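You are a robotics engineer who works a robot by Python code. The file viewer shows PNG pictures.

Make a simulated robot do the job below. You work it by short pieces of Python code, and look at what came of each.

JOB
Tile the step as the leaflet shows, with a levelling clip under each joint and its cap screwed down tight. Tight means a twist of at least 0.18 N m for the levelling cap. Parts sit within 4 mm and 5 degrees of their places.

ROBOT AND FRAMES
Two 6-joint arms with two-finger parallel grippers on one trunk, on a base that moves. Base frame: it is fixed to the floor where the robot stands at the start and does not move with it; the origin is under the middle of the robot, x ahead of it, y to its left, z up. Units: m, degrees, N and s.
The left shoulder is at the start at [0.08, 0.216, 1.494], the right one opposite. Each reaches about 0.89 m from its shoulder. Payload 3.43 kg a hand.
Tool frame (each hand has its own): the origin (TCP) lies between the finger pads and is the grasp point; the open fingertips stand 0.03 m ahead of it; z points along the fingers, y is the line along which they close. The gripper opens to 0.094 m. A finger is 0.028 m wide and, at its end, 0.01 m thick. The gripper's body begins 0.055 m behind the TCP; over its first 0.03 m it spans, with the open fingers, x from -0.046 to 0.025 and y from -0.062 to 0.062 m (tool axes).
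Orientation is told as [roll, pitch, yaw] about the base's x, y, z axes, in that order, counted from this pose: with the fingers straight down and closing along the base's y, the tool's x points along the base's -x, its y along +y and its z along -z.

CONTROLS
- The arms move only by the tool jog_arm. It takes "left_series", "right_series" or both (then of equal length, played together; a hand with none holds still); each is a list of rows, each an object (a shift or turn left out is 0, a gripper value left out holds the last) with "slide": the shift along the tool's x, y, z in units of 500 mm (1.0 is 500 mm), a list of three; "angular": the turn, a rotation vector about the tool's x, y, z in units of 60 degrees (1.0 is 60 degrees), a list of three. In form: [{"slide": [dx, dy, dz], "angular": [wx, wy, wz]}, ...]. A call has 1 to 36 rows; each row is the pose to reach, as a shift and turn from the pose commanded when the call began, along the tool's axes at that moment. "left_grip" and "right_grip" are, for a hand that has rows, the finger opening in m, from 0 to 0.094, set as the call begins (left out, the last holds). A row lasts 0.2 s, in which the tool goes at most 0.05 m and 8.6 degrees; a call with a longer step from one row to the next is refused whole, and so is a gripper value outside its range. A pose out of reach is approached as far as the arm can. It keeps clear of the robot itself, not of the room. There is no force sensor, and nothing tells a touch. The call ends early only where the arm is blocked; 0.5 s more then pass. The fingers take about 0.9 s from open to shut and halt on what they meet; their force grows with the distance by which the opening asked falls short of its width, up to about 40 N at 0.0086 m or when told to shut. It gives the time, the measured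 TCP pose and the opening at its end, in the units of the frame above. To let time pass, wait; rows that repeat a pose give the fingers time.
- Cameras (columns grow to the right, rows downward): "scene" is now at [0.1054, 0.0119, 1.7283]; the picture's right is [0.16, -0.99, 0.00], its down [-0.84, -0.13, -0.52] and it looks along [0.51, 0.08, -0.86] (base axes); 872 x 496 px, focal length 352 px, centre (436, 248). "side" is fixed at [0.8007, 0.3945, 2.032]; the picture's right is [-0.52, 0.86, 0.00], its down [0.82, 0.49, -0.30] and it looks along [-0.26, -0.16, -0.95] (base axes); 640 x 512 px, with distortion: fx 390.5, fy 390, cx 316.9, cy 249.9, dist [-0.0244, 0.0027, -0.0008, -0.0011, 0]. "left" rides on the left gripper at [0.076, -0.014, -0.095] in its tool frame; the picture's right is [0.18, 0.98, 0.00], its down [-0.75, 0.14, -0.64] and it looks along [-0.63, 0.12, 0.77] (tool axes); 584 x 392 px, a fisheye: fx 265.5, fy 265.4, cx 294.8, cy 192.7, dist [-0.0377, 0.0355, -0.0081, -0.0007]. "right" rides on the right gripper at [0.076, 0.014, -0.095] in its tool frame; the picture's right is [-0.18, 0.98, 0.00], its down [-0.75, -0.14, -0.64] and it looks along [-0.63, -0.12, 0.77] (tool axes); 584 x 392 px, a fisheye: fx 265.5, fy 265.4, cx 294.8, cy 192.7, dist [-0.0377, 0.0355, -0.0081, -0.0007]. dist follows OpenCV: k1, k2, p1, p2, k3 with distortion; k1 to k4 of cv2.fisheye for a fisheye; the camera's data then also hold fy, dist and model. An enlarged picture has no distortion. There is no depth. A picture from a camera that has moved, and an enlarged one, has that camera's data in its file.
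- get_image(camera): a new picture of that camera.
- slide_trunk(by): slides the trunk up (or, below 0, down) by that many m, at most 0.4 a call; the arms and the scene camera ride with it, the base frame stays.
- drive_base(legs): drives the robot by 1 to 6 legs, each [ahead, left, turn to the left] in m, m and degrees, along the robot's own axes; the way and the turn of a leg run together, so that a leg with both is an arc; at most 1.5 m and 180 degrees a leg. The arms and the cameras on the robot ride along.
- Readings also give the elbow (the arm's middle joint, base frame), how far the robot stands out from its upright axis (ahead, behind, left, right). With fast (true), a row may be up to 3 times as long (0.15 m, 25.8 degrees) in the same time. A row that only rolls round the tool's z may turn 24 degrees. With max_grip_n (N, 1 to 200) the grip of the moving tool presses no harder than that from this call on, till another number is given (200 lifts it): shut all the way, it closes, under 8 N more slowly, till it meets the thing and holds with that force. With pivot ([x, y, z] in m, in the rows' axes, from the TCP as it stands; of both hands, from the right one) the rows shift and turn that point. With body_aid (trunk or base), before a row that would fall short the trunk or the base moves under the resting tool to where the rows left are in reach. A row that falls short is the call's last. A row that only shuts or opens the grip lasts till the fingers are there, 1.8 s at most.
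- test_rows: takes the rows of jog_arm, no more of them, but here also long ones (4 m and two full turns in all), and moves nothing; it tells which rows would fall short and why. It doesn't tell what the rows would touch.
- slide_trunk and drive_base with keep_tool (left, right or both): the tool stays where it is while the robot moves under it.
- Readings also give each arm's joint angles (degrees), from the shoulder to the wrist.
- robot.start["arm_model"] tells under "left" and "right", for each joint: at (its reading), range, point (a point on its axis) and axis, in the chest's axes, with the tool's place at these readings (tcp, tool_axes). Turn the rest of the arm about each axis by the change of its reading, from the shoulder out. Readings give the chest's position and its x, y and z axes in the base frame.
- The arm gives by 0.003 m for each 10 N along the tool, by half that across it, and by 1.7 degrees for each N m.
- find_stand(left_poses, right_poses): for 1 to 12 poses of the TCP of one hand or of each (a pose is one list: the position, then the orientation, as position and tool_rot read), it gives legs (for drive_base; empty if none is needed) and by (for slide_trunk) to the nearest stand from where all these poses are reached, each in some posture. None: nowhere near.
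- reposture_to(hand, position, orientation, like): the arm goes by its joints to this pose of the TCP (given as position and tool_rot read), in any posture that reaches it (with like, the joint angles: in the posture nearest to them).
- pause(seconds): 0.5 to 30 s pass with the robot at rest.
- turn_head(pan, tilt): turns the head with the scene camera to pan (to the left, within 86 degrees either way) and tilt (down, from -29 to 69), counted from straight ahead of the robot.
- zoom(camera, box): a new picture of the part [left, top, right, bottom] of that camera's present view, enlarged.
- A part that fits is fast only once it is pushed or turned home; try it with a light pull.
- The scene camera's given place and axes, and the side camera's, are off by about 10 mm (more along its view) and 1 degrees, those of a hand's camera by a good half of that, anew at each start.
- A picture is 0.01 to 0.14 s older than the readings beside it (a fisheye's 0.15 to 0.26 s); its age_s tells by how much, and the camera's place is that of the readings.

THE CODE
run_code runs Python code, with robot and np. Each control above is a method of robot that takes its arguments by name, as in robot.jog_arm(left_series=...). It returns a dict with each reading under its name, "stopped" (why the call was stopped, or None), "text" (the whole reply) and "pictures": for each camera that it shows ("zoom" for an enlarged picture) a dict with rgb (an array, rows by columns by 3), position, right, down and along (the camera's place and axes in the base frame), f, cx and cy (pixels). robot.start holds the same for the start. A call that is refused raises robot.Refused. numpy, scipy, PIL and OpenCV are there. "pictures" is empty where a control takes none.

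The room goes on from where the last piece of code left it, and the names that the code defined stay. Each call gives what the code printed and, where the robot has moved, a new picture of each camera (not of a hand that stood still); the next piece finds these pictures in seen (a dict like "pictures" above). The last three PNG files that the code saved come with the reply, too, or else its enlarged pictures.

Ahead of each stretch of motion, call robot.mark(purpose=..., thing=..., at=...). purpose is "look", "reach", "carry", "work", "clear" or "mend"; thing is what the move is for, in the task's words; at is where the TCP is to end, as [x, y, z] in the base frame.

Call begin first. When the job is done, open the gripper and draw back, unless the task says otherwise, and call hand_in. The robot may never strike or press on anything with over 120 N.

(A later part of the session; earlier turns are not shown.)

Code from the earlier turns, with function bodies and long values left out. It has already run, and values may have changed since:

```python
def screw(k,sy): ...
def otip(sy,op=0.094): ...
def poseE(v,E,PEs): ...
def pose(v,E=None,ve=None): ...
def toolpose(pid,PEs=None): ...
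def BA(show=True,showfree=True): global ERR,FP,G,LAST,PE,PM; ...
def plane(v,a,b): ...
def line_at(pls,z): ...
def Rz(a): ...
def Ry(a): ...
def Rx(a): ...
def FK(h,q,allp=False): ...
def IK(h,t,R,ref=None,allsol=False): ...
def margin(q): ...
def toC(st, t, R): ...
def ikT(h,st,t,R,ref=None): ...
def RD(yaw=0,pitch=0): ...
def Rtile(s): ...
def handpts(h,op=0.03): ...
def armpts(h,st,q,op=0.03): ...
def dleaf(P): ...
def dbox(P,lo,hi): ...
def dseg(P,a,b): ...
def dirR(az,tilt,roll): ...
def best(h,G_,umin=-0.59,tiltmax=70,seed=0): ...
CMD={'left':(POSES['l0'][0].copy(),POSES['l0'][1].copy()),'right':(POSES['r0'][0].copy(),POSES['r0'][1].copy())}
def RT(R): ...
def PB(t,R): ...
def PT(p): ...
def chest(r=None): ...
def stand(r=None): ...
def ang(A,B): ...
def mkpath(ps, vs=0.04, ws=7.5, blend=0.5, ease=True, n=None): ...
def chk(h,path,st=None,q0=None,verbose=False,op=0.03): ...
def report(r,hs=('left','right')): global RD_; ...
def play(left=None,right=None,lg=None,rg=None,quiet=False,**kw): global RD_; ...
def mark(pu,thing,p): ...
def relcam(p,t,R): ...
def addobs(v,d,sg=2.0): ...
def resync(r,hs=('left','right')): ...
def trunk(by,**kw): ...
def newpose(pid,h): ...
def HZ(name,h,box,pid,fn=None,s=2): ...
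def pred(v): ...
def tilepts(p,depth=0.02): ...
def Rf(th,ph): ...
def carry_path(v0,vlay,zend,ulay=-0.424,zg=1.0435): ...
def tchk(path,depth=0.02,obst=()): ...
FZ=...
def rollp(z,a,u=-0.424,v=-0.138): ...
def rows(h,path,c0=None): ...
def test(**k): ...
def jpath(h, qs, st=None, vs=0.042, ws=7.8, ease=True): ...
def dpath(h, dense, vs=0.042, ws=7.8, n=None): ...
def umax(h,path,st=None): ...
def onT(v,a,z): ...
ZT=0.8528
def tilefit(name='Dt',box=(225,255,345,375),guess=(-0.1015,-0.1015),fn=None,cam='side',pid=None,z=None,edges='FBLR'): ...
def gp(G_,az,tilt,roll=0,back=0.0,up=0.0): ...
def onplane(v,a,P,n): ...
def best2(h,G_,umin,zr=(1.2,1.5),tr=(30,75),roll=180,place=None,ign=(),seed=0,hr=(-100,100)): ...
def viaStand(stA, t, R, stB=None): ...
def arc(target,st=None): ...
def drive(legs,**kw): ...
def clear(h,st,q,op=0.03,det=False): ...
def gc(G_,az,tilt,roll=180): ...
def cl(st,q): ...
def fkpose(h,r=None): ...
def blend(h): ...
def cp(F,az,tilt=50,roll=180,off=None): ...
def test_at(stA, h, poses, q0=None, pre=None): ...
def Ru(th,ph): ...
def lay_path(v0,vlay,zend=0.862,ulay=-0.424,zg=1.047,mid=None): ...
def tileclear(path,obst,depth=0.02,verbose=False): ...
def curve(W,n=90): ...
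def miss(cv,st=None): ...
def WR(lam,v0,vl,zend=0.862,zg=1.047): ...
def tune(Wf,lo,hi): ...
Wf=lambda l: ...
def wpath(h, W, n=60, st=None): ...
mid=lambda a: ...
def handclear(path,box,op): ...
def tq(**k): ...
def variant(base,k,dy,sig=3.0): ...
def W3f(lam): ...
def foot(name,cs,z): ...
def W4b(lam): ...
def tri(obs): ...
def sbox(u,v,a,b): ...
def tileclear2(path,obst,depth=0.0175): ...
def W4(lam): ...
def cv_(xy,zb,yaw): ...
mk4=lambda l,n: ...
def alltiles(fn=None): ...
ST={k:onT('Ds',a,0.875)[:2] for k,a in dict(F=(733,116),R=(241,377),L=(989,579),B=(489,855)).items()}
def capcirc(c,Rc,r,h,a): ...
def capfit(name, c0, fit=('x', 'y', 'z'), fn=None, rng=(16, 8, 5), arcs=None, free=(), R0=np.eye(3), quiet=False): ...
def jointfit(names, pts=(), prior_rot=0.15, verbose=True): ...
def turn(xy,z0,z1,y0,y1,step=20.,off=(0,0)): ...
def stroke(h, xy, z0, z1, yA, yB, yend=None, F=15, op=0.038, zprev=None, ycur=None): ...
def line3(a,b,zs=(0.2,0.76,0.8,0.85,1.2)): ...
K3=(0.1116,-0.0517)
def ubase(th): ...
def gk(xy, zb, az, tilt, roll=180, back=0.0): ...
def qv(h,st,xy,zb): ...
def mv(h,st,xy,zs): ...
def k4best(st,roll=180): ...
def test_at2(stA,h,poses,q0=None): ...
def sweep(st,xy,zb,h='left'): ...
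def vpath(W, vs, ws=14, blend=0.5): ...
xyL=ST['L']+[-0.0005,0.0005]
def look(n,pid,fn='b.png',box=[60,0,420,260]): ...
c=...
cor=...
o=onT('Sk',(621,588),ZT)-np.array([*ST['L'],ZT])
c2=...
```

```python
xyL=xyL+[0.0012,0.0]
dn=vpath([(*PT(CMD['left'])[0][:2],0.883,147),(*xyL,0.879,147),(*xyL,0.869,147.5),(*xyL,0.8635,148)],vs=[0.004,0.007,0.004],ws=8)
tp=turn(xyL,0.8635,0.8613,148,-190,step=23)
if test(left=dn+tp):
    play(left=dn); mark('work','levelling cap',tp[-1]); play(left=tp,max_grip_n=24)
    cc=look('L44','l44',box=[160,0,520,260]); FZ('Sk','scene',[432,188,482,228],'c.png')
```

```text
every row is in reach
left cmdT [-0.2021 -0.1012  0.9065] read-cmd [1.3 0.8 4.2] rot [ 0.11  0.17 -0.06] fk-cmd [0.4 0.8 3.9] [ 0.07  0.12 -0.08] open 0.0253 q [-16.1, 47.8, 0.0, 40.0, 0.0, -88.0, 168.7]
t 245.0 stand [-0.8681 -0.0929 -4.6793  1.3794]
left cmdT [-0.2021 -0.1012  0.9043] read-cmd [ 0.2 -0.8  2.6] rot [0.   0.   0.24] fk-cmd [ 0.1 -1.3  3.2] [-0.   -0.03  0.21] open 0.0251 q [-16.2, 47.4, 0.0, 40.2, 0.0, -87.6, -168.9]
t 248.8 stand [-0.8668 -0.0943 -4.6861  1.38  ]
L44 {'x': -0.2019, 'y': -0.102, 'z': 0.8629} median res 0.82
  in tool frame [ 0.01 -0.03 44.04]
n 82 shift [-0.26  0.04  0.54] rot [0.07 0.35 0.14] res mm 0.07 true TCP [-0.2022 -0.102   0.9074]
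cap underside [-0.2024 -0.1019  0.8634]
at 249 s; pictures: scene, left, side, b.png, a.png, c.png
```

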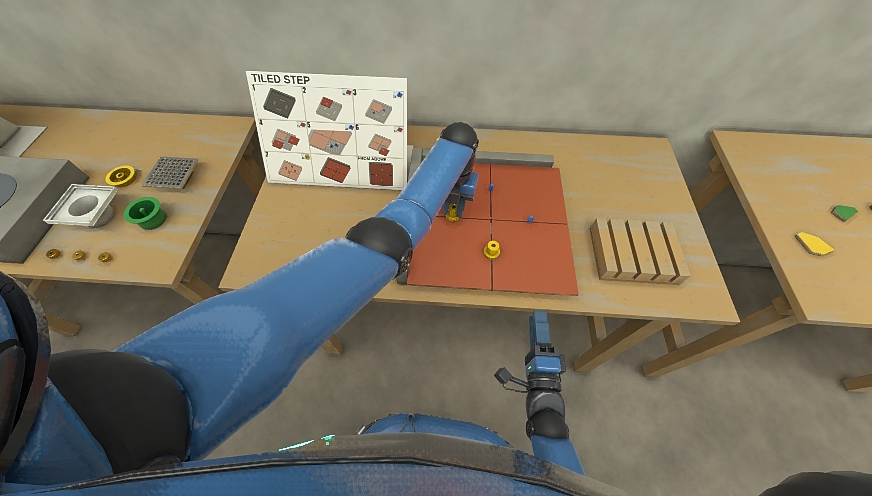

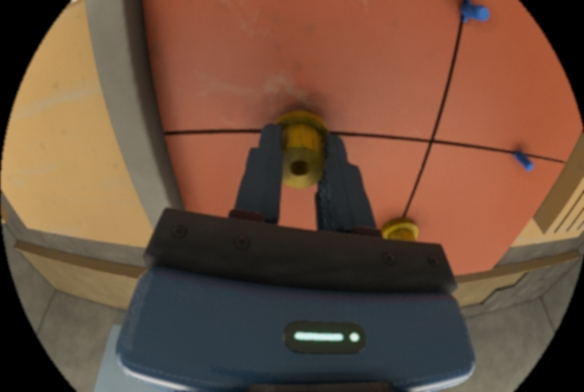

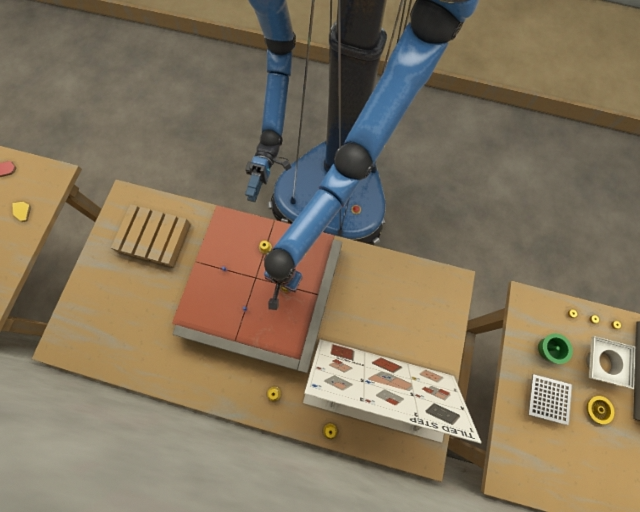

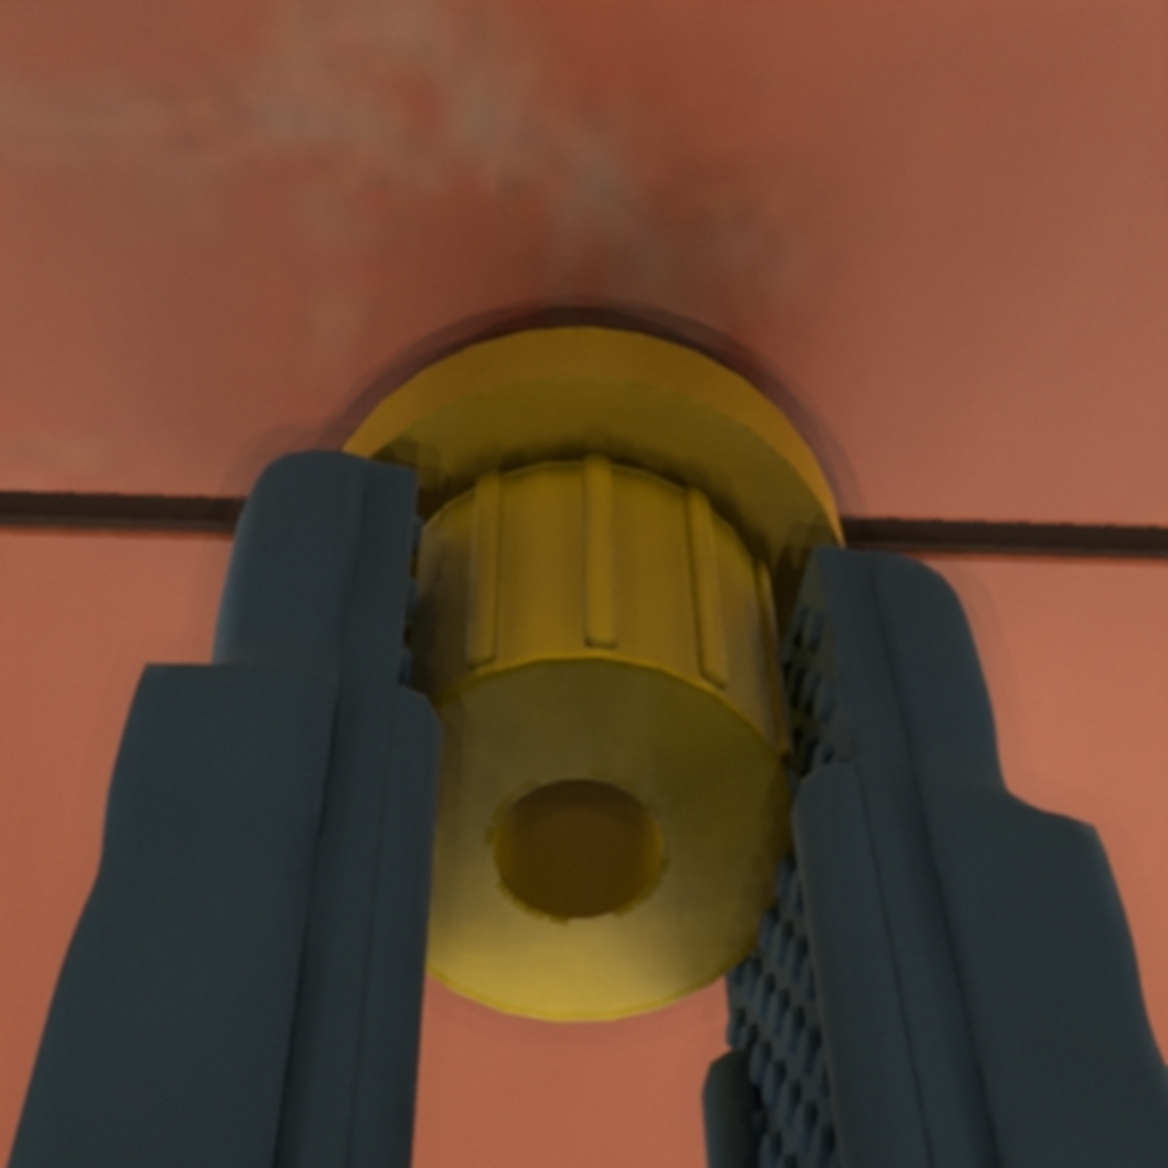

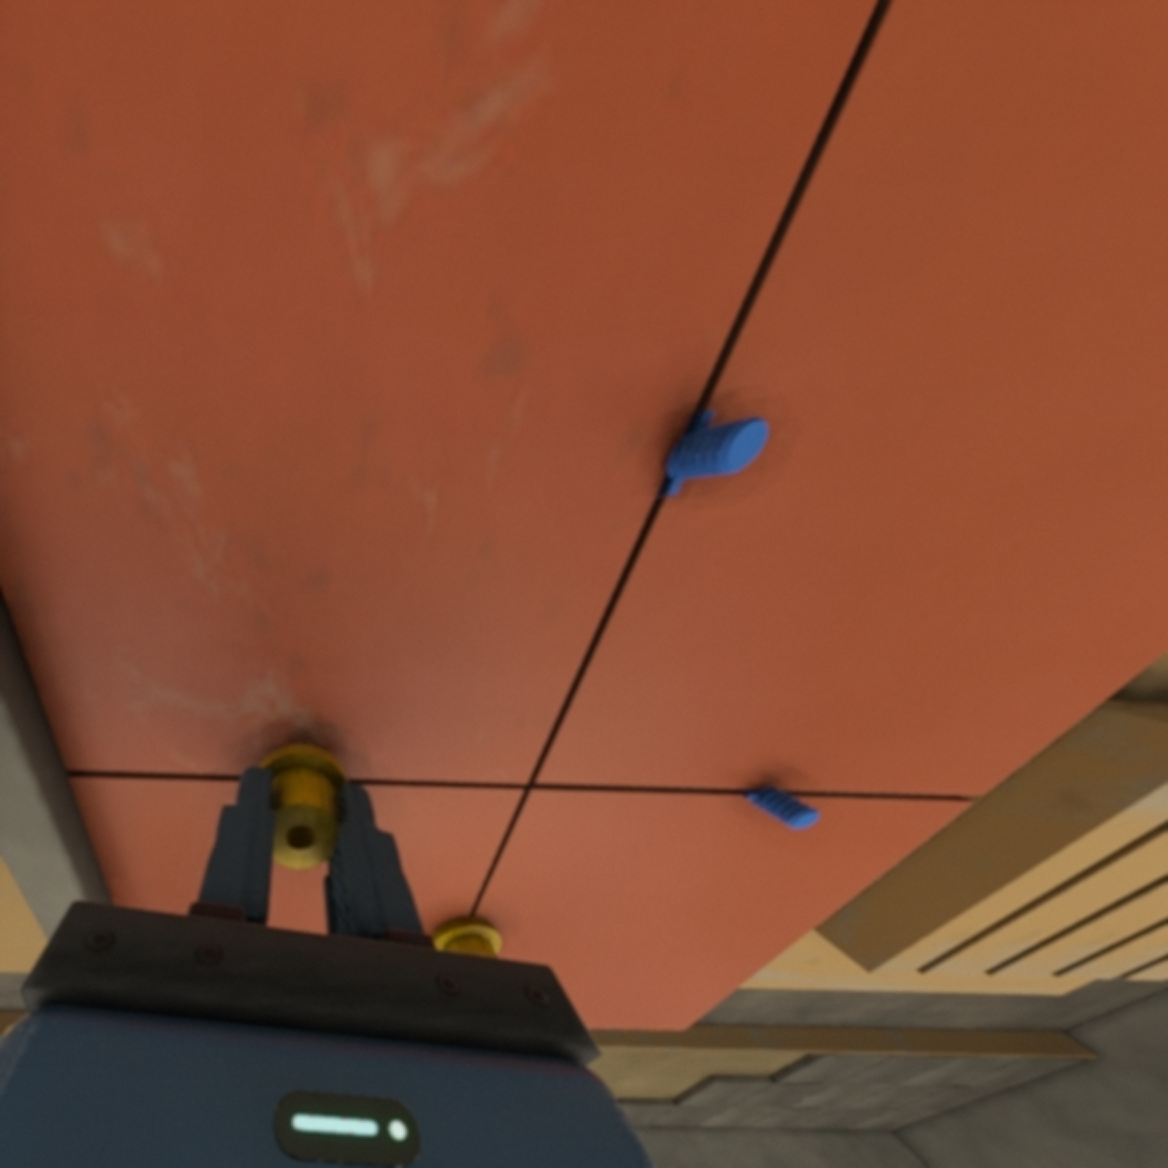

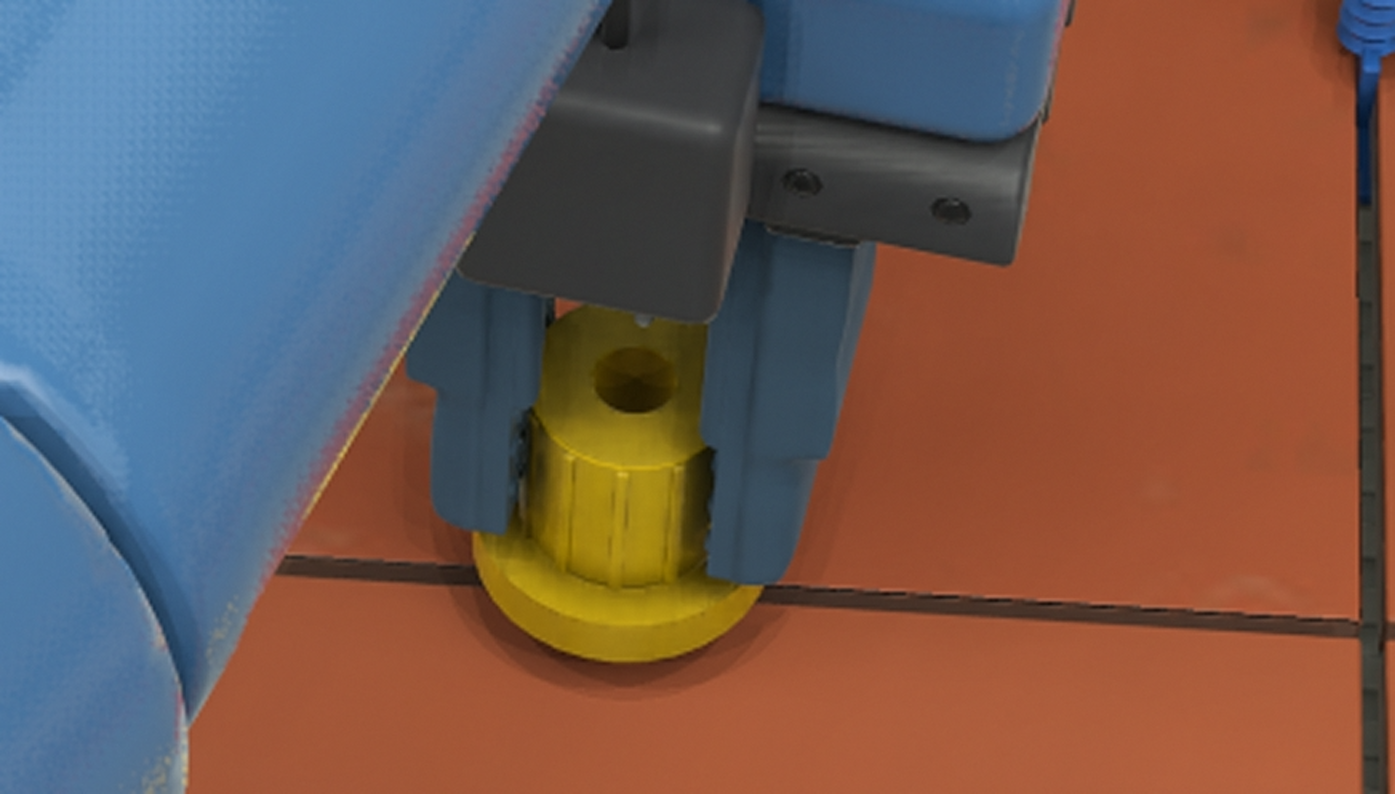

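```python
z=0.8623; zp=0.8613
for i in range(3):
    r=stroke('left',xyL,z,z-0.0032,125,-190,F=24,zprev=zp); z-=0.0032; zp=z
    if r.get('stopped') or not 0.024<r['left_opening']<0.028: break
cc=look('L45','l45',box=[160,0,520,260]); FZ('Sk','scene',[432,188,482,228],'c.png')
```

```text
left cmdT [-0.2021 -0.1012  0.9021] read-cmd [ 0.9 -0.4  0.3] rot [-0.08  0.12 -0.16] fk-cmd [ 0.9 -0.5  0.9] [ 0.01 -0.   -0.08] open 0.025 q [-16.1, 47.8, 0.0, 38.8, 0.0, -86.6, -169.3]
t 257.4 stand [-0.8668 -0.0944 -4.6793  1.3793]
left cmdT [-0.2021 -0.1012  0.8989] read-cmd [ 1.8 -0.6  0.7] rot [-0.28 -0.46 -0.26] fk-cmd [-0.  -1.2  1. ] [-0.21 -0.29 -0.28] open 0.0253 q [-16.1, 47.1, 0.0, 39.5, 0.1, -86.2, -169.5]
t 265.7 stand [-0.866  -0.0952 -4.6861  1.3803]
left cmdT [-0.2021 -0.1012  0.8957] read-cmd [ 2.4 -1.6  0. ] rot [-0.16  0.23 -0.16] fk-cmd [ 0.5 -0.1  0.1] [-0.11  0.27 -0.07] open 0.0251 q [-16.0, 48.5, 0.0, 36.2, 0.2, -84.9, -169.4]
t 274.0 stand [-0.867  -0.0943 -4.6861  1.3791]
L45 {'x': -0.201, 'y': -0.1027, 'z': 0.8464} median res 1.42
  in tool frame [-1.05 -0.08 49.3 ]
n 81 shift [-1.54  0.71  0.83] rot [ 0.06 -0.07  4.4 ] res mm 0.04 true TCP [-0.2013 -0.1021  0.8965]
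cap underside [-0.2025 -0.102   0.8472]
at 274 s; pictures: scene, left, side, b.png, a.png, c.png
```

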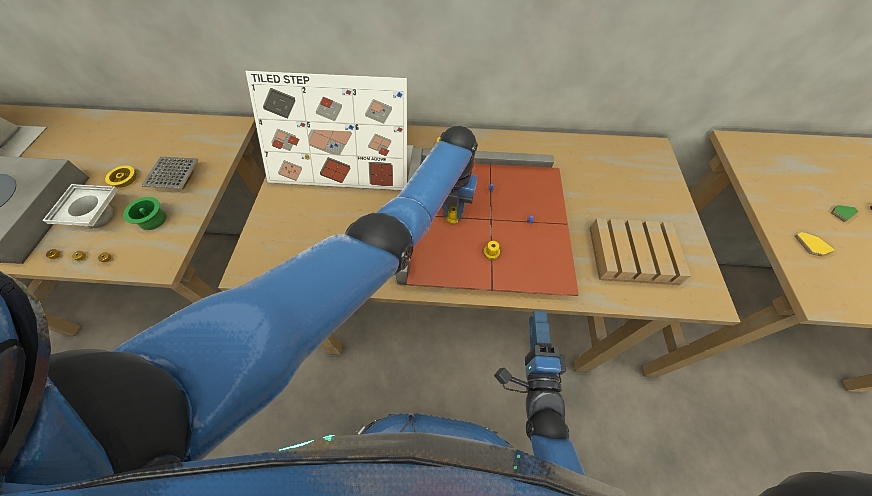

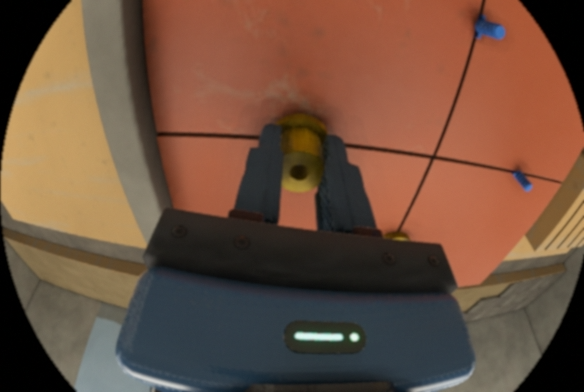

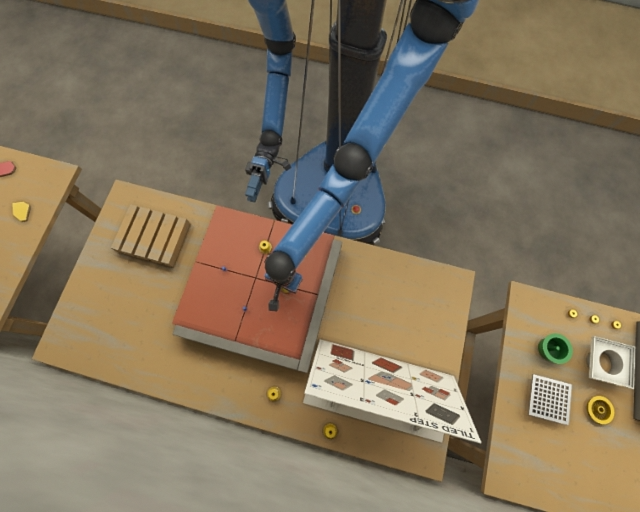

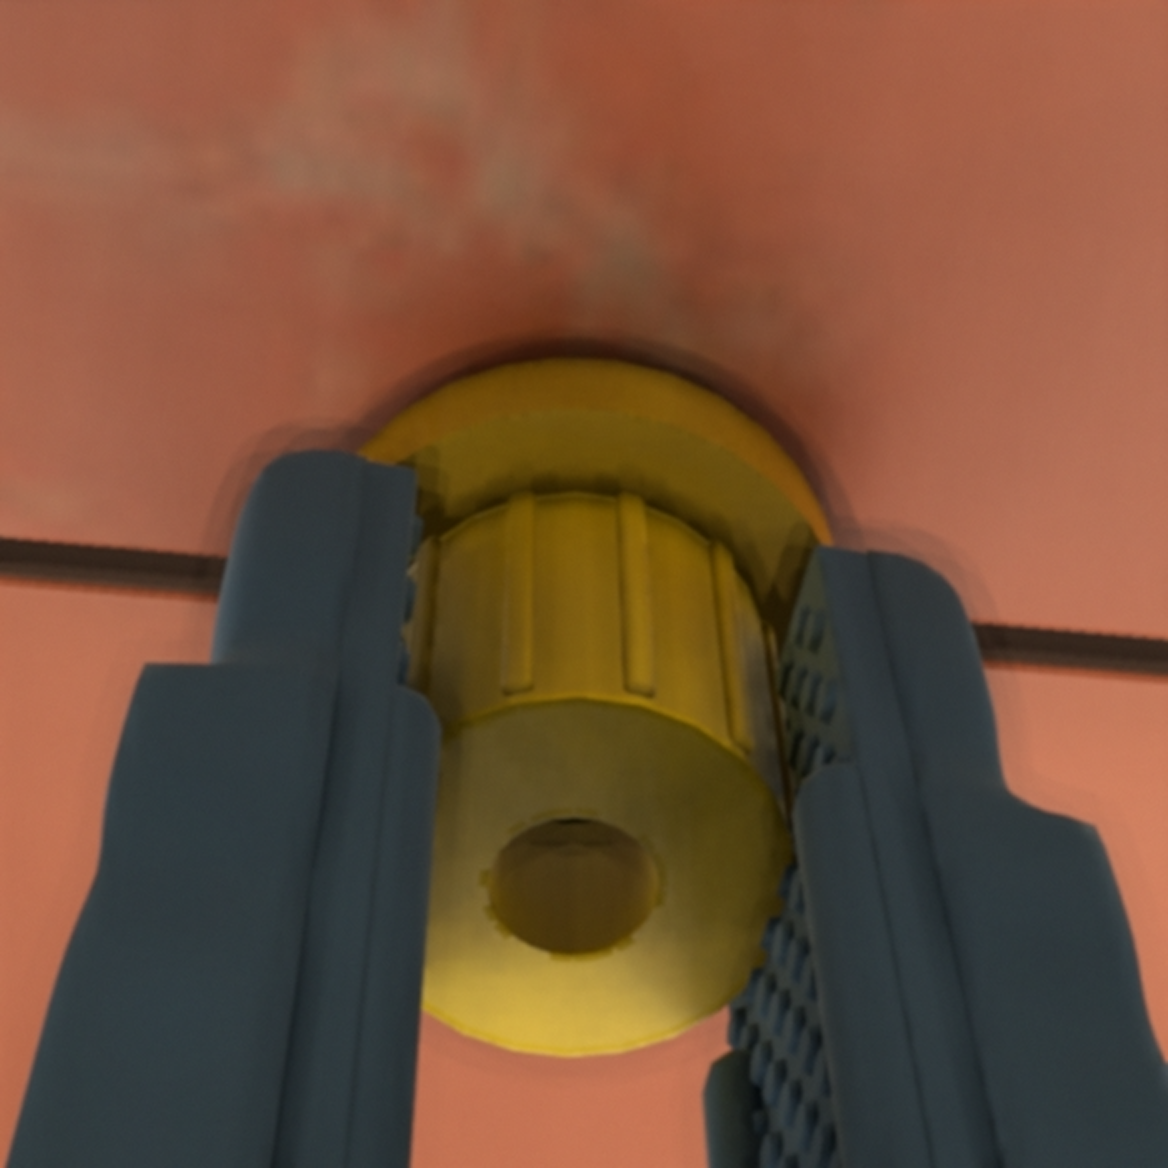

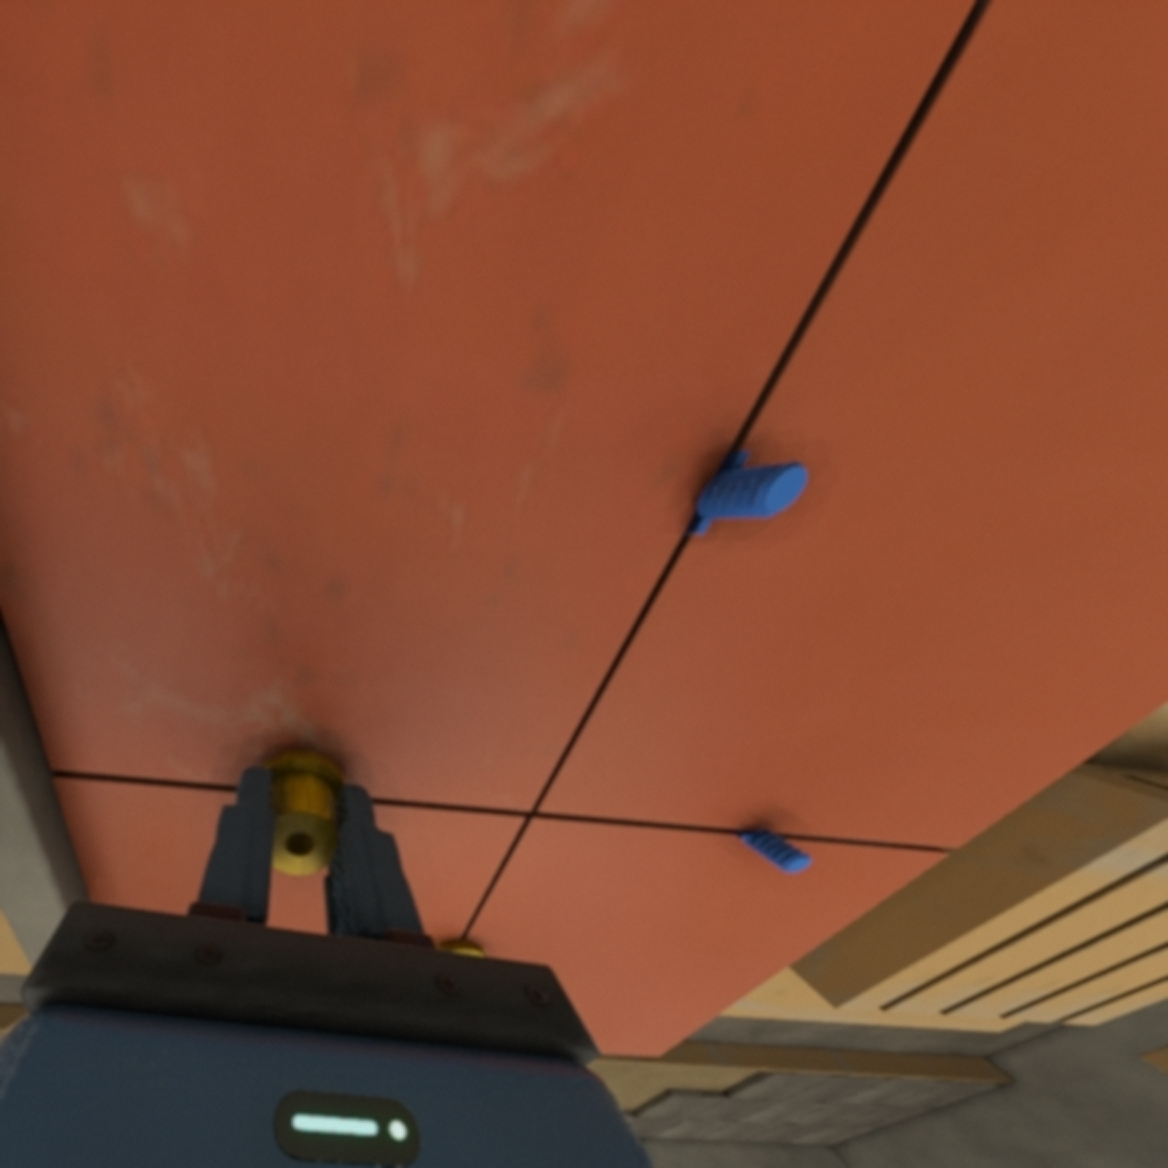

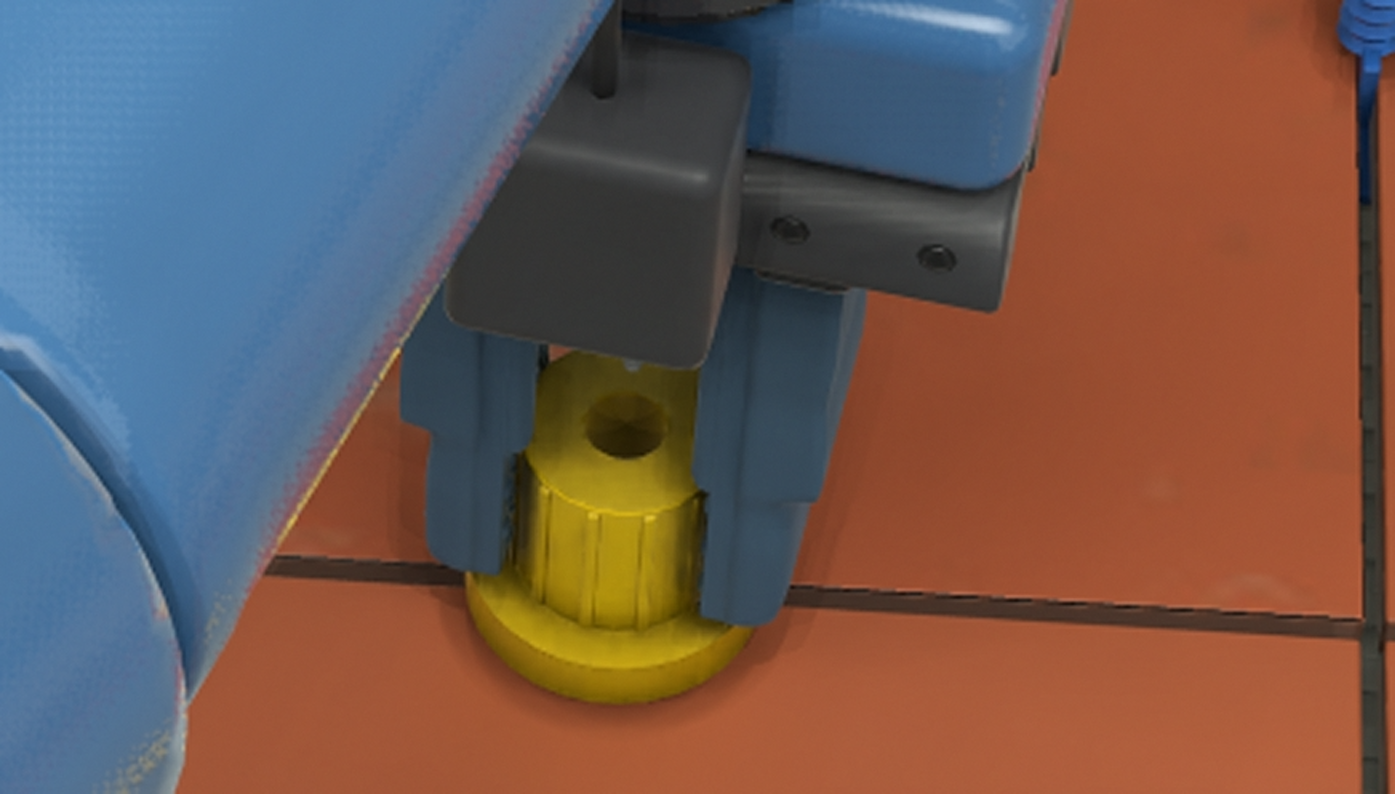

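```python
def final(xy,z0,z1,ycur,yA,yend,zprev,F=26):
    back=[CMD['left']]+turn(xy,zprev,z0,ycur,yA,step=23.5)
    mark('reach','levelling cap',back[-1]); play(left=back,lg=0.038,quiet=True)
    fw=[CMD['left']]+turn(xy,z0,z1,yA,yend+24,step=22)[:-1]+[cv_(xy,z1,yend+d) for d in(21,12,5,0,0,0)]
    mark('work','levelling cap',fw[-1]); return play(left=fw,lg=0.0,max_grip_n=F)
xyL=xyL+[-0.0004,0]
r=final(xyL,0.8535,0.8520,-190,35,-150,0.8527)
HZ('L46','left',[245,80,355,205],'l46','b.png'); alltiles()
```

```text
left cmdT [-0.2025 -0.1012  0.895 ] read-cmd [ 1.  -0.3  0.6] rot [-0.01  0.22  0.24] fk-cmd [-0.  -1.1  0.5] [-0.02  0.19  0.23] open 0.0253 q [-16.1, 48.1, 0.0, 36.9, 0.1, -85.2, -129.0]
t 281.2 stand [-0.8671 -0.095  -4.6805  1.3787]
Dt4 {'F': (-0.404, 0.05, 24), 'B': (-0.2043, 0.07, 24), 'L': (-0.2045, -0.01, 20), 'R': (-0.4047, 0.13, 17)} centre [-0.3042, -0.3046]
Dt2 {'F': (-0.2009, 0.0, 24), 'B': (-0.0018, -0.03, 24), 'L': (-0.2049, -0.03, 23), 'R': (-0.4057, 0.22, 9)} centre [-0.1013, -0.3053]
Dt3 {'F': (-0.4037, -0.05, 11), 'B': (-0.2045, 0.03, 12), 'L': (-0.003, -0.13, 23), 'R': (-0.2008, -0.03, 21)} centre [-0.3041, -0.1019]
Dt1 {'F': (-0.2007, -0.04, 16), 'B': (-0.0019, -0.1, 24), 'L': (-0.0035, -0.02, 24), 'R': (-0.2017, -0.1, 24)} centre [-0.1013, -0.1026]
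at 281 s; pictures: scene, left, side, b.png
```

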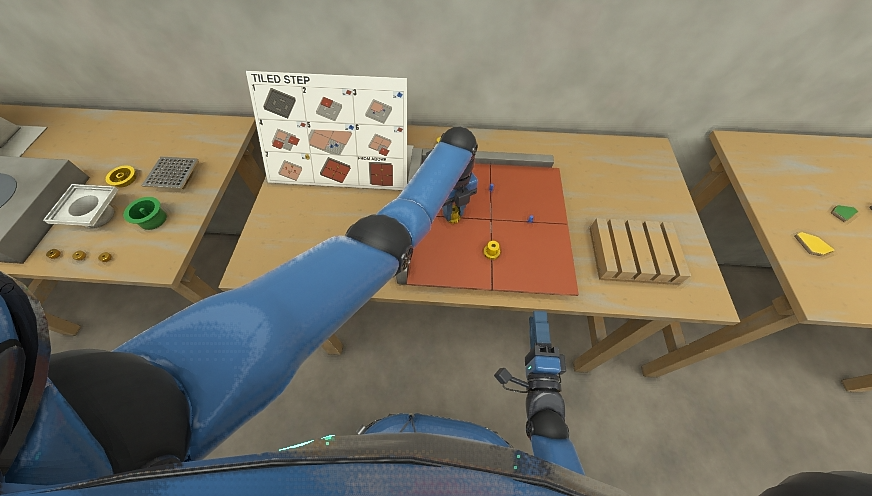

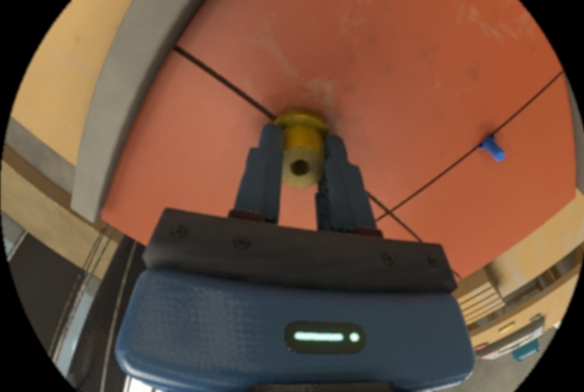

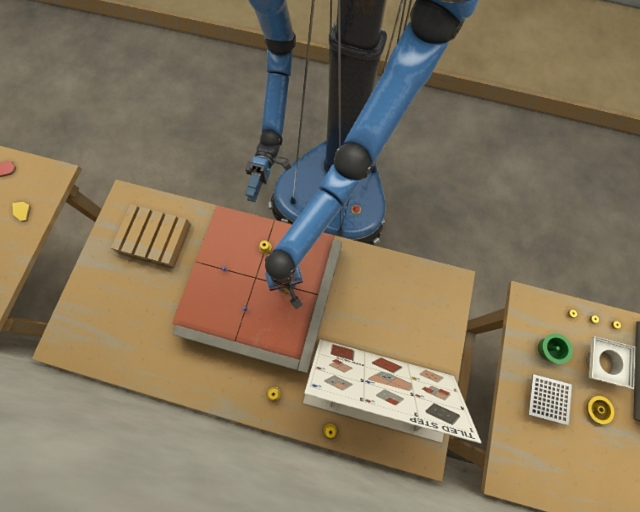

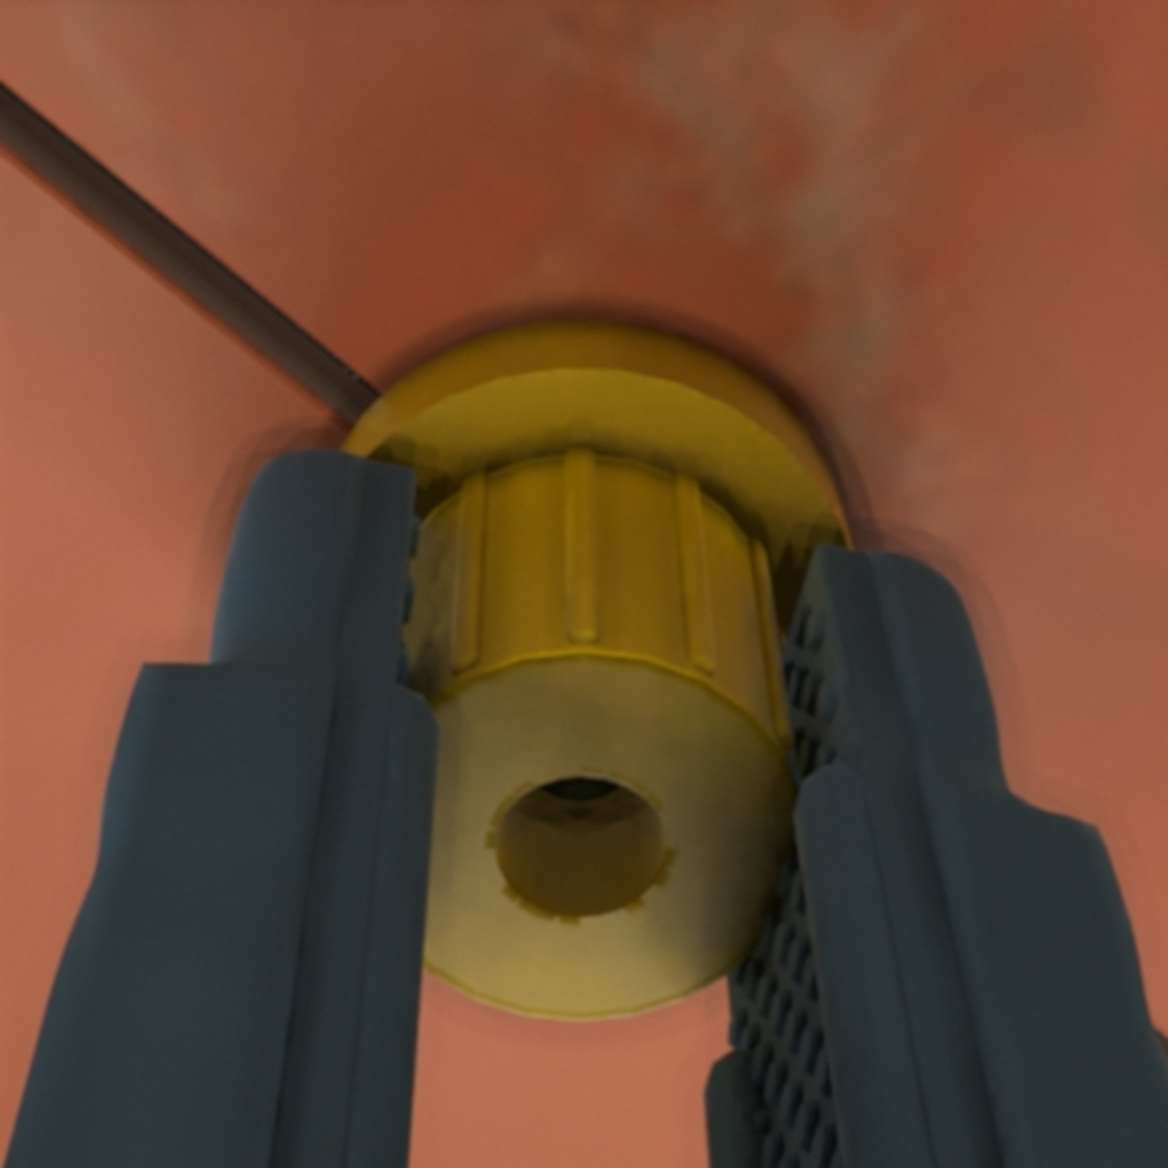

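```python
e=cv_(xyL,0.852,-166)
mark('work','levelling cap',e)
r=play(left=[cv_(xyL,0.852,-158),e,e,e])
```

```text
left cmdT [-0.2025 -0.1012  0.895 ] read-cmd [ 0.9 -0.2  0.6] rot [-0.05  0.19  0.54] fk-cmd [-0.2 -0.6  0. ] [0.07 0.15 0.52] open 0.0253 q [-16.1, 48.0, 0.0, 37.0, 0.0, -85.2, -144.7]
t 282.1 stand [-0.867  -0.0951 -4.6793  1.3787]
at 282 s; pictures: scene, left, side
```

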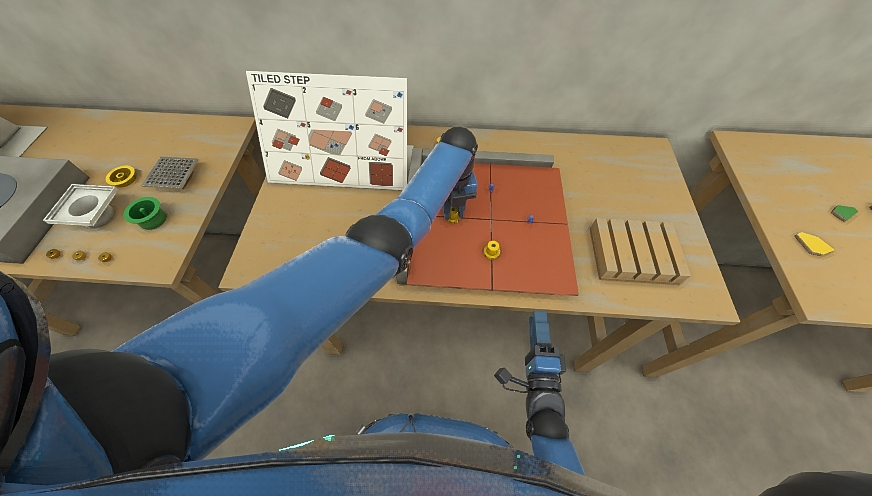

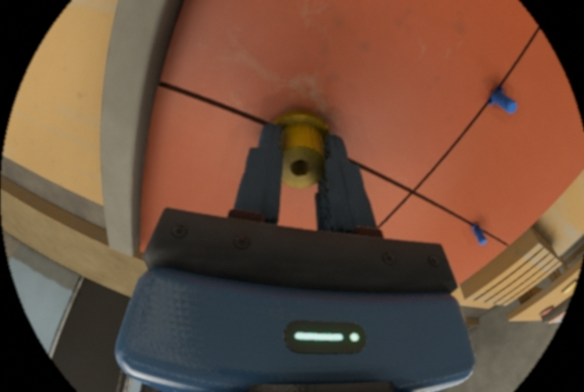

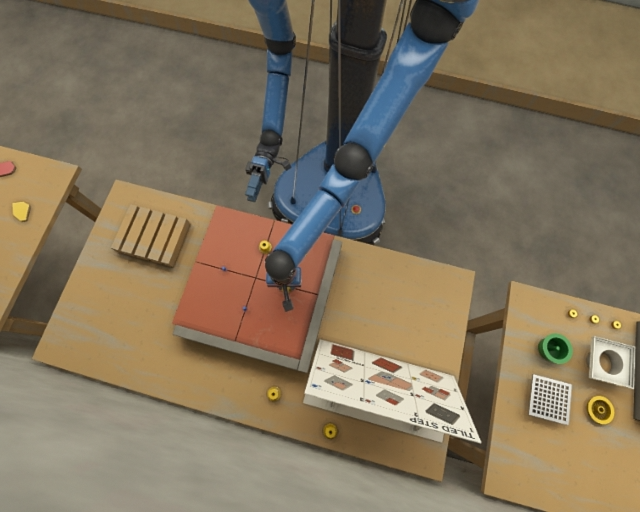

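```python
print(stand(), ubase(-50), ubase(-40), ubase(-30), ubase(-60))
for th in (-30,-40,-50,-60):
  for v in (-0.08,-0.14,-0.2):
    for z in (1.38,1.40,1.425):
        st=[ubase(th)-0.001,v,th,z]
        k3=qv('left',st,K3,0.8)
        print(th,v,z,'k3',None if k3 is None else (round(margin(k3)),round(float(min(v_ for k_,v_ in clear('left',st,k3,0.046,True).items() if k_ not in('k3','rack'))),3)),'k4',k4best(st),'R',round(mv('left',st,ST['R'],[0.852,0.89])),'B',round(mv('left',st,ST['B'],[0.852,0.89])))
```

```text
[np.float64(-0.8669639353153319), np.float64(-0.09505692189255147), np.float64(-4.679313488107516), np.float64(1.3787)] -0.6059640664101424 -0.60584080957671 -0.6008608706276416 -0.601226896031426
-30 -0.08 1.38 k3 (28, 0.035) k4 (0.02, 60, 60, 'leaf', [18.0, 32.0, 0.0, 36.0, -66.0, -64.0, -79.0]) R 0 B 0
-30 -0.08 1.4 k3 (25, 0.036) k4 (0.014, 55, 60, 'leaf', [19.0, 30.0, 0.0, 35.0, -69.0, -58.0, -78.0]) R 4 B 3
-30 -0.08 1.425 k3 (16, 0.036) k4 (-0.002, 55, 50, 'leaf', [21.0, 33.0, 0.0, 33.0, -57.0, -55.0, -86.0]) R 8 B 7
-30 -0.14 1.38 k3 (26, 0.038) k4 (0.024, 65, 55, 'strut', [25.0, 33.0, 0.0, 38.0, -60.0, -63.0, -85.0]) R -2 B -2
-30 -0.14 1.4 k3 (30, 0.038) k4 (0.022, 60, 60, 'strut', [25.0, 33.0, 0.0, 29.0, -71.0, -56.0, -76.0]) R 1 B 1
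-30 -0.14 1.425 k3 (22, 0.038) k4 (0.012, 55, 55, 'leaf', [27.0, 32.0, 0.0, 31.0, -66.0, -49.0, -82.0]) R 6 B 6
-30 -0.2 1.38 k3 (26, 0.038) k4 (0.026, 70, 50, 'strut', [33.0, 37.0, 0.0, 34.0, -54.0, -61.0, -89.0]) R -4 B -3
-30 -0.2 1.4 k3 (30, 0.038) k4 (0.022, 65, 50, 'leaf', [33.0, 35.0, 0.0, 32.0, -56.0, -55.0, -90.0]) R 0 B 0
-30 -0.2 1.425 k3 (23, 0.038) k4 (0.014, 55, 55, 'strut', [34.0, 32.0, 0.0, 30.0, -67.0, -44.0, -85.0]) R 5 B 5
-40 -0.08 1.38 k3 (24, 0.029) k4 (0.025, 70, 55, 'strut', [32.0, 33.0, 0.0, 37.0, -59.0, -70.0, -80.0]) R -2 B -2
-40 -0.08 1.4 k3 (28, 0.029) k4 (0.023, 65, 60, 'strut', [31.0, 34.0, 0.0, 28.0, -68.0, -64.0, -72.0]) R 2 B 1
-40 -0.08 1.425 k3 (28, 0.029) k4 (0.016, 60, 55, 'leaf', [33.0, 31.0, 0.0, 31.0, -64.0, -57.0, -78.0]) R 6 B 6
-40 -0.14 1.38 k3 (23, 0.029) k4 (0.025, 70, 55, 'strut', [38.0, 32.0, 0.0, 40.0, -59.0, -65.0, -85.0]) R -3 B -3
-40 -0.14 1.4 k3 (27, 0.029) k4 (0.025, 70, 55, 'strut', [38.0, 36.0, 0.0, 29.0, -62.0, -61.0, -77.0]) R 0 B 0
-40 -0.14 1.425 k3 (31, 0.029) k4 (0.022, 60, 55, 'strut', [40.0, 30.0, 0.0, 34.0, -65.0, -52.0, -82.0]) R 5 B 5
-40 -0.2 1.38 k3 (24, 0.029) k4 (0.026, 70, 50, 'strut', [46.0, 32.0, 0.0, 43.0, -52.0, -60.0, -95.0]) R -4 B -4
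-40 -0.2 1.4 k3 (28, 0.029) k4 (0.026, 70, 50, 'strut', [46.0, 35.0, 0.0, 34.0, -55.0, -56.0, -89.0]) R 0 B 0
-40 -0.2 1.425 k3 (31, 0.029) k4 (0.022, 60, 55, 'strut', [47.0, 31.0, 0.0, 32.0, -66.0, -45.0, -85.0]) R 4 B 5
-50 -0.08 1.38 k3 (22, 0.024) k4 (0.025, 70, 55, 'strut', [46.0, 27.0, 0.0, 48.0, -58.0, -69.0, -86.0]) R -3 B -3
-50 -0.08 1.4 k3 (26, 0.024) k4 (0.025, 70, 55, 'strut', [46.0, 30.0, 0.0, 39.0, -60.0, -66.0, -81.0]) R 0 B 0
-50 -0.08 1.425 k3 (31, 0.024) k4 (0.024, 65, 55, 'strut', [46.0, 29.0, 0.0, 35.0, -63.0, -59.0, -79.0]) R 5 B 5
-50 -0.14 1.38 k3 (21, 0.024) k4 (0.026, 70, 50, 'strut', [54.0, 27.0, 0.0, 51.0, -51.0, -64.0, -96.0]) R -4 B -4
-50 -0.14 1.4 k3 (25, 0.024) k4 (0.026, 70, 50, 'strut', [54.0, 29.0, 0.0, 44.0, -53.0, -61.0, -92.0]) R 0 B 0
-50 -0.14 1.425 k3 (30, 0.024) k4 (0.026, 70, 50, 'strut', [54.0, 33.0, 0.0, 31.0, -57.0, -56.0, -83.0]) R 4 B 4
-50 -0.2 1.38 k3 (22, 0.024) k4 (0.026, 70, 45, 'wall', [62.0, 29.0, 0.0, 50.0, -44.0, -60.0, -106.0]) R -4 B -4
-50 -0.2 1.4 k3 (26, 0.024) k4 (0.026, 70, 45, 'leaf', [62.0, 31.0, 0.0, 43.0, -46.0, -56.0, -101.0]) R 0 B 0
-50 -0.2 1.425 k3 (31, 0.024) k4 (0.025, 65, 50, 'strut', [62.0, 31.0, 0.0, 35.0, -57.0, -47.0, -93.0]) R 5 B 4
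-60 -0.08 1.38 k3 (20, 0.024) k4 (0.026, 70, 50, 'strut', [61.0, 23.0, 0.0, 57.0, -51.0, -67.0, -96.0]) R -4 B -4
-60 -0.08 1.4 k3 (24, 0.024) k4 (0.026, 70, 50, 'strut', [61.0, 25.0, 0.0, 51.0, -52.0, -64.0, -92.0]) R 0 B 0
-60 -0.08 1.425 k3 (29, 0.024) k4 (0.026, 70, 50, 'strut', [61.0, 28.0, 0.0, 41.0, -55.0, -60.0, -86.0]) R 4 B 4
-60 -0.14 1.38 k3 (20, 0.024) k4 (0.026, 70, 50, 'strut', [69.0, 24.0, 0.0, 55.0, -50.0, -62.0, -101.0]) R -4 B -4
-60 -0.14 1.4 k3 (24, 0.024) k4 (0.026, 70, 50, 'strut', [69.0, 26.0, 0.0, 49.0, -52.0, -59.0, -96.0]) R 0 B 0
-60 -0.14 1.425 k3 (29, 0.024) k4 (0.026, 70, 50, 'strut', [69.0, 29.0, 0.0, 38.0, -56.0, -54.0, -89.0]) R 5 B 5
-60 -0.2 1.38 k3 (21, 0.024) k4 (0.026, 70, 45, 'wall', [77.0, 28.0, 0.0, 52.0, -42.0, -57.0, -110.0]) R -3 B -4
-60 -0.2 1.4 k3 (25, 0.024) k4 (0.026, 70, 45, 'wall', [77.0, 30.0, 0.0, 45.0, -45.0, -54.0, -106.0]) R 1 B 0
-60 -0.2 1.425 k3 (30, 0.024) k4 (0.026, 70, 45, 'wall', [77.0, 34.0, 0.0, 33.0, -49.0, -48.0, -99.0]) R 6 B 5
at 282 s; pictures: none, as the robot has not moved
```

```python
for th,v in ((-50,-0.14),(-55,-0.14),(-50,-0.11)):
    for z in (1.43,1.44,1.45):
        st=[ubase(th)-0.001,v,th,z]
        k3=qv('left',st,K3,0.8)
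        print(th,v,z,'k3',k3.round(0),'k4',k4best(st))
        print('    R',sweep(st,ST['R'],0.8635),sweep(st,ST['R'],0.852)[1],round(mv('left',st,ST['R'],[0.852,0.89])),'B',sweep(st,ST['B'],0.8635),round(mv('left',st,ST['B'],[0.852,0.89])))
print(robot.start['arm_model']['left'])
```

```text
-50 -0.14 1.43 k3 [ 51.  26.   0.  58.   0. -84. -51.] k4 (0.026, 70, 50, 'strut', [54.0, 35.0, 0.0, 28.0, -59.0, -55.0, -81.0])
    R ([-2.0, -7.0, 0.0, 112.0, 0.0, -105.0, 2.0], 'ok') ok 5 B ([24.0, -5.0, 0.0, 110.0, 0.0, -105.0, -24.0], 'ok') 5
-50 -0.14 1.44 k3 [ 51.  26.   0.  55.   0. -81. -51.] k4 (0.023, 65, 50, 'leaf', [55.0, 32.0, 0.0, 31.0, -59.0, -51.0, -85.0])
    R ([-2.0, -8.0, 0.0, 111.0, 0.0, -103.0, 2.0], 'ok') ok 7 B ([24.0, -5.0, 0.0, 108.0, 0.0, -103.0, -24.0], 'ok') 7
-50 -0.14 1.45 k3 [ 51.  27.   0.  52.   0. -79. -51.] k4 (0.016, 60, 50, 'leaf', [56.0, 29.0, 0.0, 33.0, -60.0, -46.0, -88.0])
    R ([-2.0, -8.0, 0.0, 109.0, 0.0, -101.0, 2.0], 'ok') ok 9 B ([24.0, -5.0, 0.0, 107.0, 0.0, -101.0, -24.0], 'ok') 9
-55 -0.14 1.43 k3 [ 58.  24.   0.  60.   0. -84. -58.] k4 (0.026, 70, 50, 'strut', [61.0, 32.0, 0.0, 32.0, -58.0, -54.0, -85.0])
    R ([4.0, -11.0, 0.0, 115.0, 0.0, -105.0, -4.0], 'ok') ok 6 B ([32.0, -7.0, 0.0, 112.0, 0.0, -105.0, -32.0], '[n0=9] left hand would fall short: row 10, 11, 12, 13, 14, 15, 16 (row 10: joint 6 at its end (1 is at the shoulder); short by 0.006 m and 18.0 degrees; another posture of the a') 5
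-55 -0.14 1.44 k3 [ 58.  25.   0.  58.   0. -82. -58.] k4 (0.025, 65, 50, 'strut', [62.0, 29.0, 0.0, 35.0, -58.0, -50.0, -88.0])
    R ([4.0, -11.0, 0.0, 114.0, 0.0, -103.0, -4.0], 'ok') ok 7 B ([32.0, -8.0, 0.0, 111.0, 0.0, -103.0, -32.0], '[n0=9] left hand would fall short: row 10, 11, 12, 13, 14, 15, 16 (row 10: joint 6 at its end (1 is at the shoulder); short by 0.006 m and 18.0 degrees; another posture of the a') 7
-55 -0.14 1.45 k3 [ 58.  25.   0.  55.   0. -80. -58.] k4 (0.025, 65, 50, 'strut', [62.0, 32.0, 0.0, 28.0, -61.0, -48.0, -83.0])
    R ([4.0, -11.0, 0.0, 112.0, 0.0, -101.0, -4.0], 'ok') ok 9 B ([32.0, -8.0, 0.0, 109.0, 0.0, -101.0, -32.0], '[n0=9] left hand would fall short: row 10, 11, 12, 13, 14, 15, 16 (row 10: joint 6 at its end (1 is at the shoulder); short by 0.006 m and 18.0 degrees; another posture of the a') 9
-50 -0.11 1.43 k3 [ 48.  26.   0.  58.   0. -84. -48.] k4 (0.025, 70, 50, 'leaf', [50.0, 34.0, 0.0, 29.0, -58.0, -58.0, -80.0])
    R ([-5.0, -4.0, 0.0, 108.0, 0.0, -105.0, 5.0], 'ok') ok 5 B ([19.0, -3.0, 0.0, 108.0, 0.0, -105.0, -19.0], 'ok') 5
-50 -0.11 1.44 k3 [ 48.  26.   0.  55.   0. -81. -48.] k4 (0.022, 60, 55, 'strut', [51.0, 28.0, 0.0, 35.0, -66.0, -51.0, -81.0])
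    R ([-5.0, -4.0, 0.0, 107.0, 0.0, -103.0, 5.0], 'ok') ok 7 B ([19.0, -3.0, 0.0, 106.0, 0.0, -103.0, -19.0], 'ok') 7
-50 -0.11 1.45 k3 [ 48.  27.   0.  52.   0. -79. -48.] k4 (0.022, 60, 55, 'strut', [51.0, 30.0, 0.0, 28.0, -69.0, -49.0, -76.0])
    R ([-5.0, -4.0, 0.0, 105.0, 0.0, -101.0, 5.0], 'ok') ok 9 B ([19.0, -3.0, 0.0, 104.0, 0.0, -101.0, -19.0], 'ok') 9
{'at': [18.27, 23.79, 0.0, 87.25, 0.0, -111.04, -18.27], 'range': [[-107.0, 107.0], [-66.0, 124.0], [0.0, 0.0], [2.0, 147.0], [-164.0, 164.0], [-115.0, 115.0], [-172.0, 172.0]], 'point': [[0.0796, 0.2156, 0.1021], [0.0796, 0.2156, 0.0002], [0.1213, 0.2293, -0.0992], [0.2507, 0.272, -0.3164], [0.3534, 0.3059, -0.3145], [0.5447, 0.3691, -0.2369], [0.5448, 0.3691, -0.3069]], 'axis': [[-0.0002, 0.0, 1.0], [0.3135, -0.9496, 0.0], [0.0, 0.0, 0.0], [0.3135, -0.9496, 0.0], [-0.8862, -0.2926, -0.3592], [0.3135, -0.9496, 0.0], [-0.0003, -0.0001, 1.0]], 'slides': [False, False, False, False, False, False, False], 'tcp': [0.5448, 0.3691, -0.4419], 'tool_axes': [[-1.0, 0.0, -0.0003], [0.0, 1.0, 0.0001], [0.0003, 0.0001, -1.0]]}
at 282 s; pictures: scene, side
```

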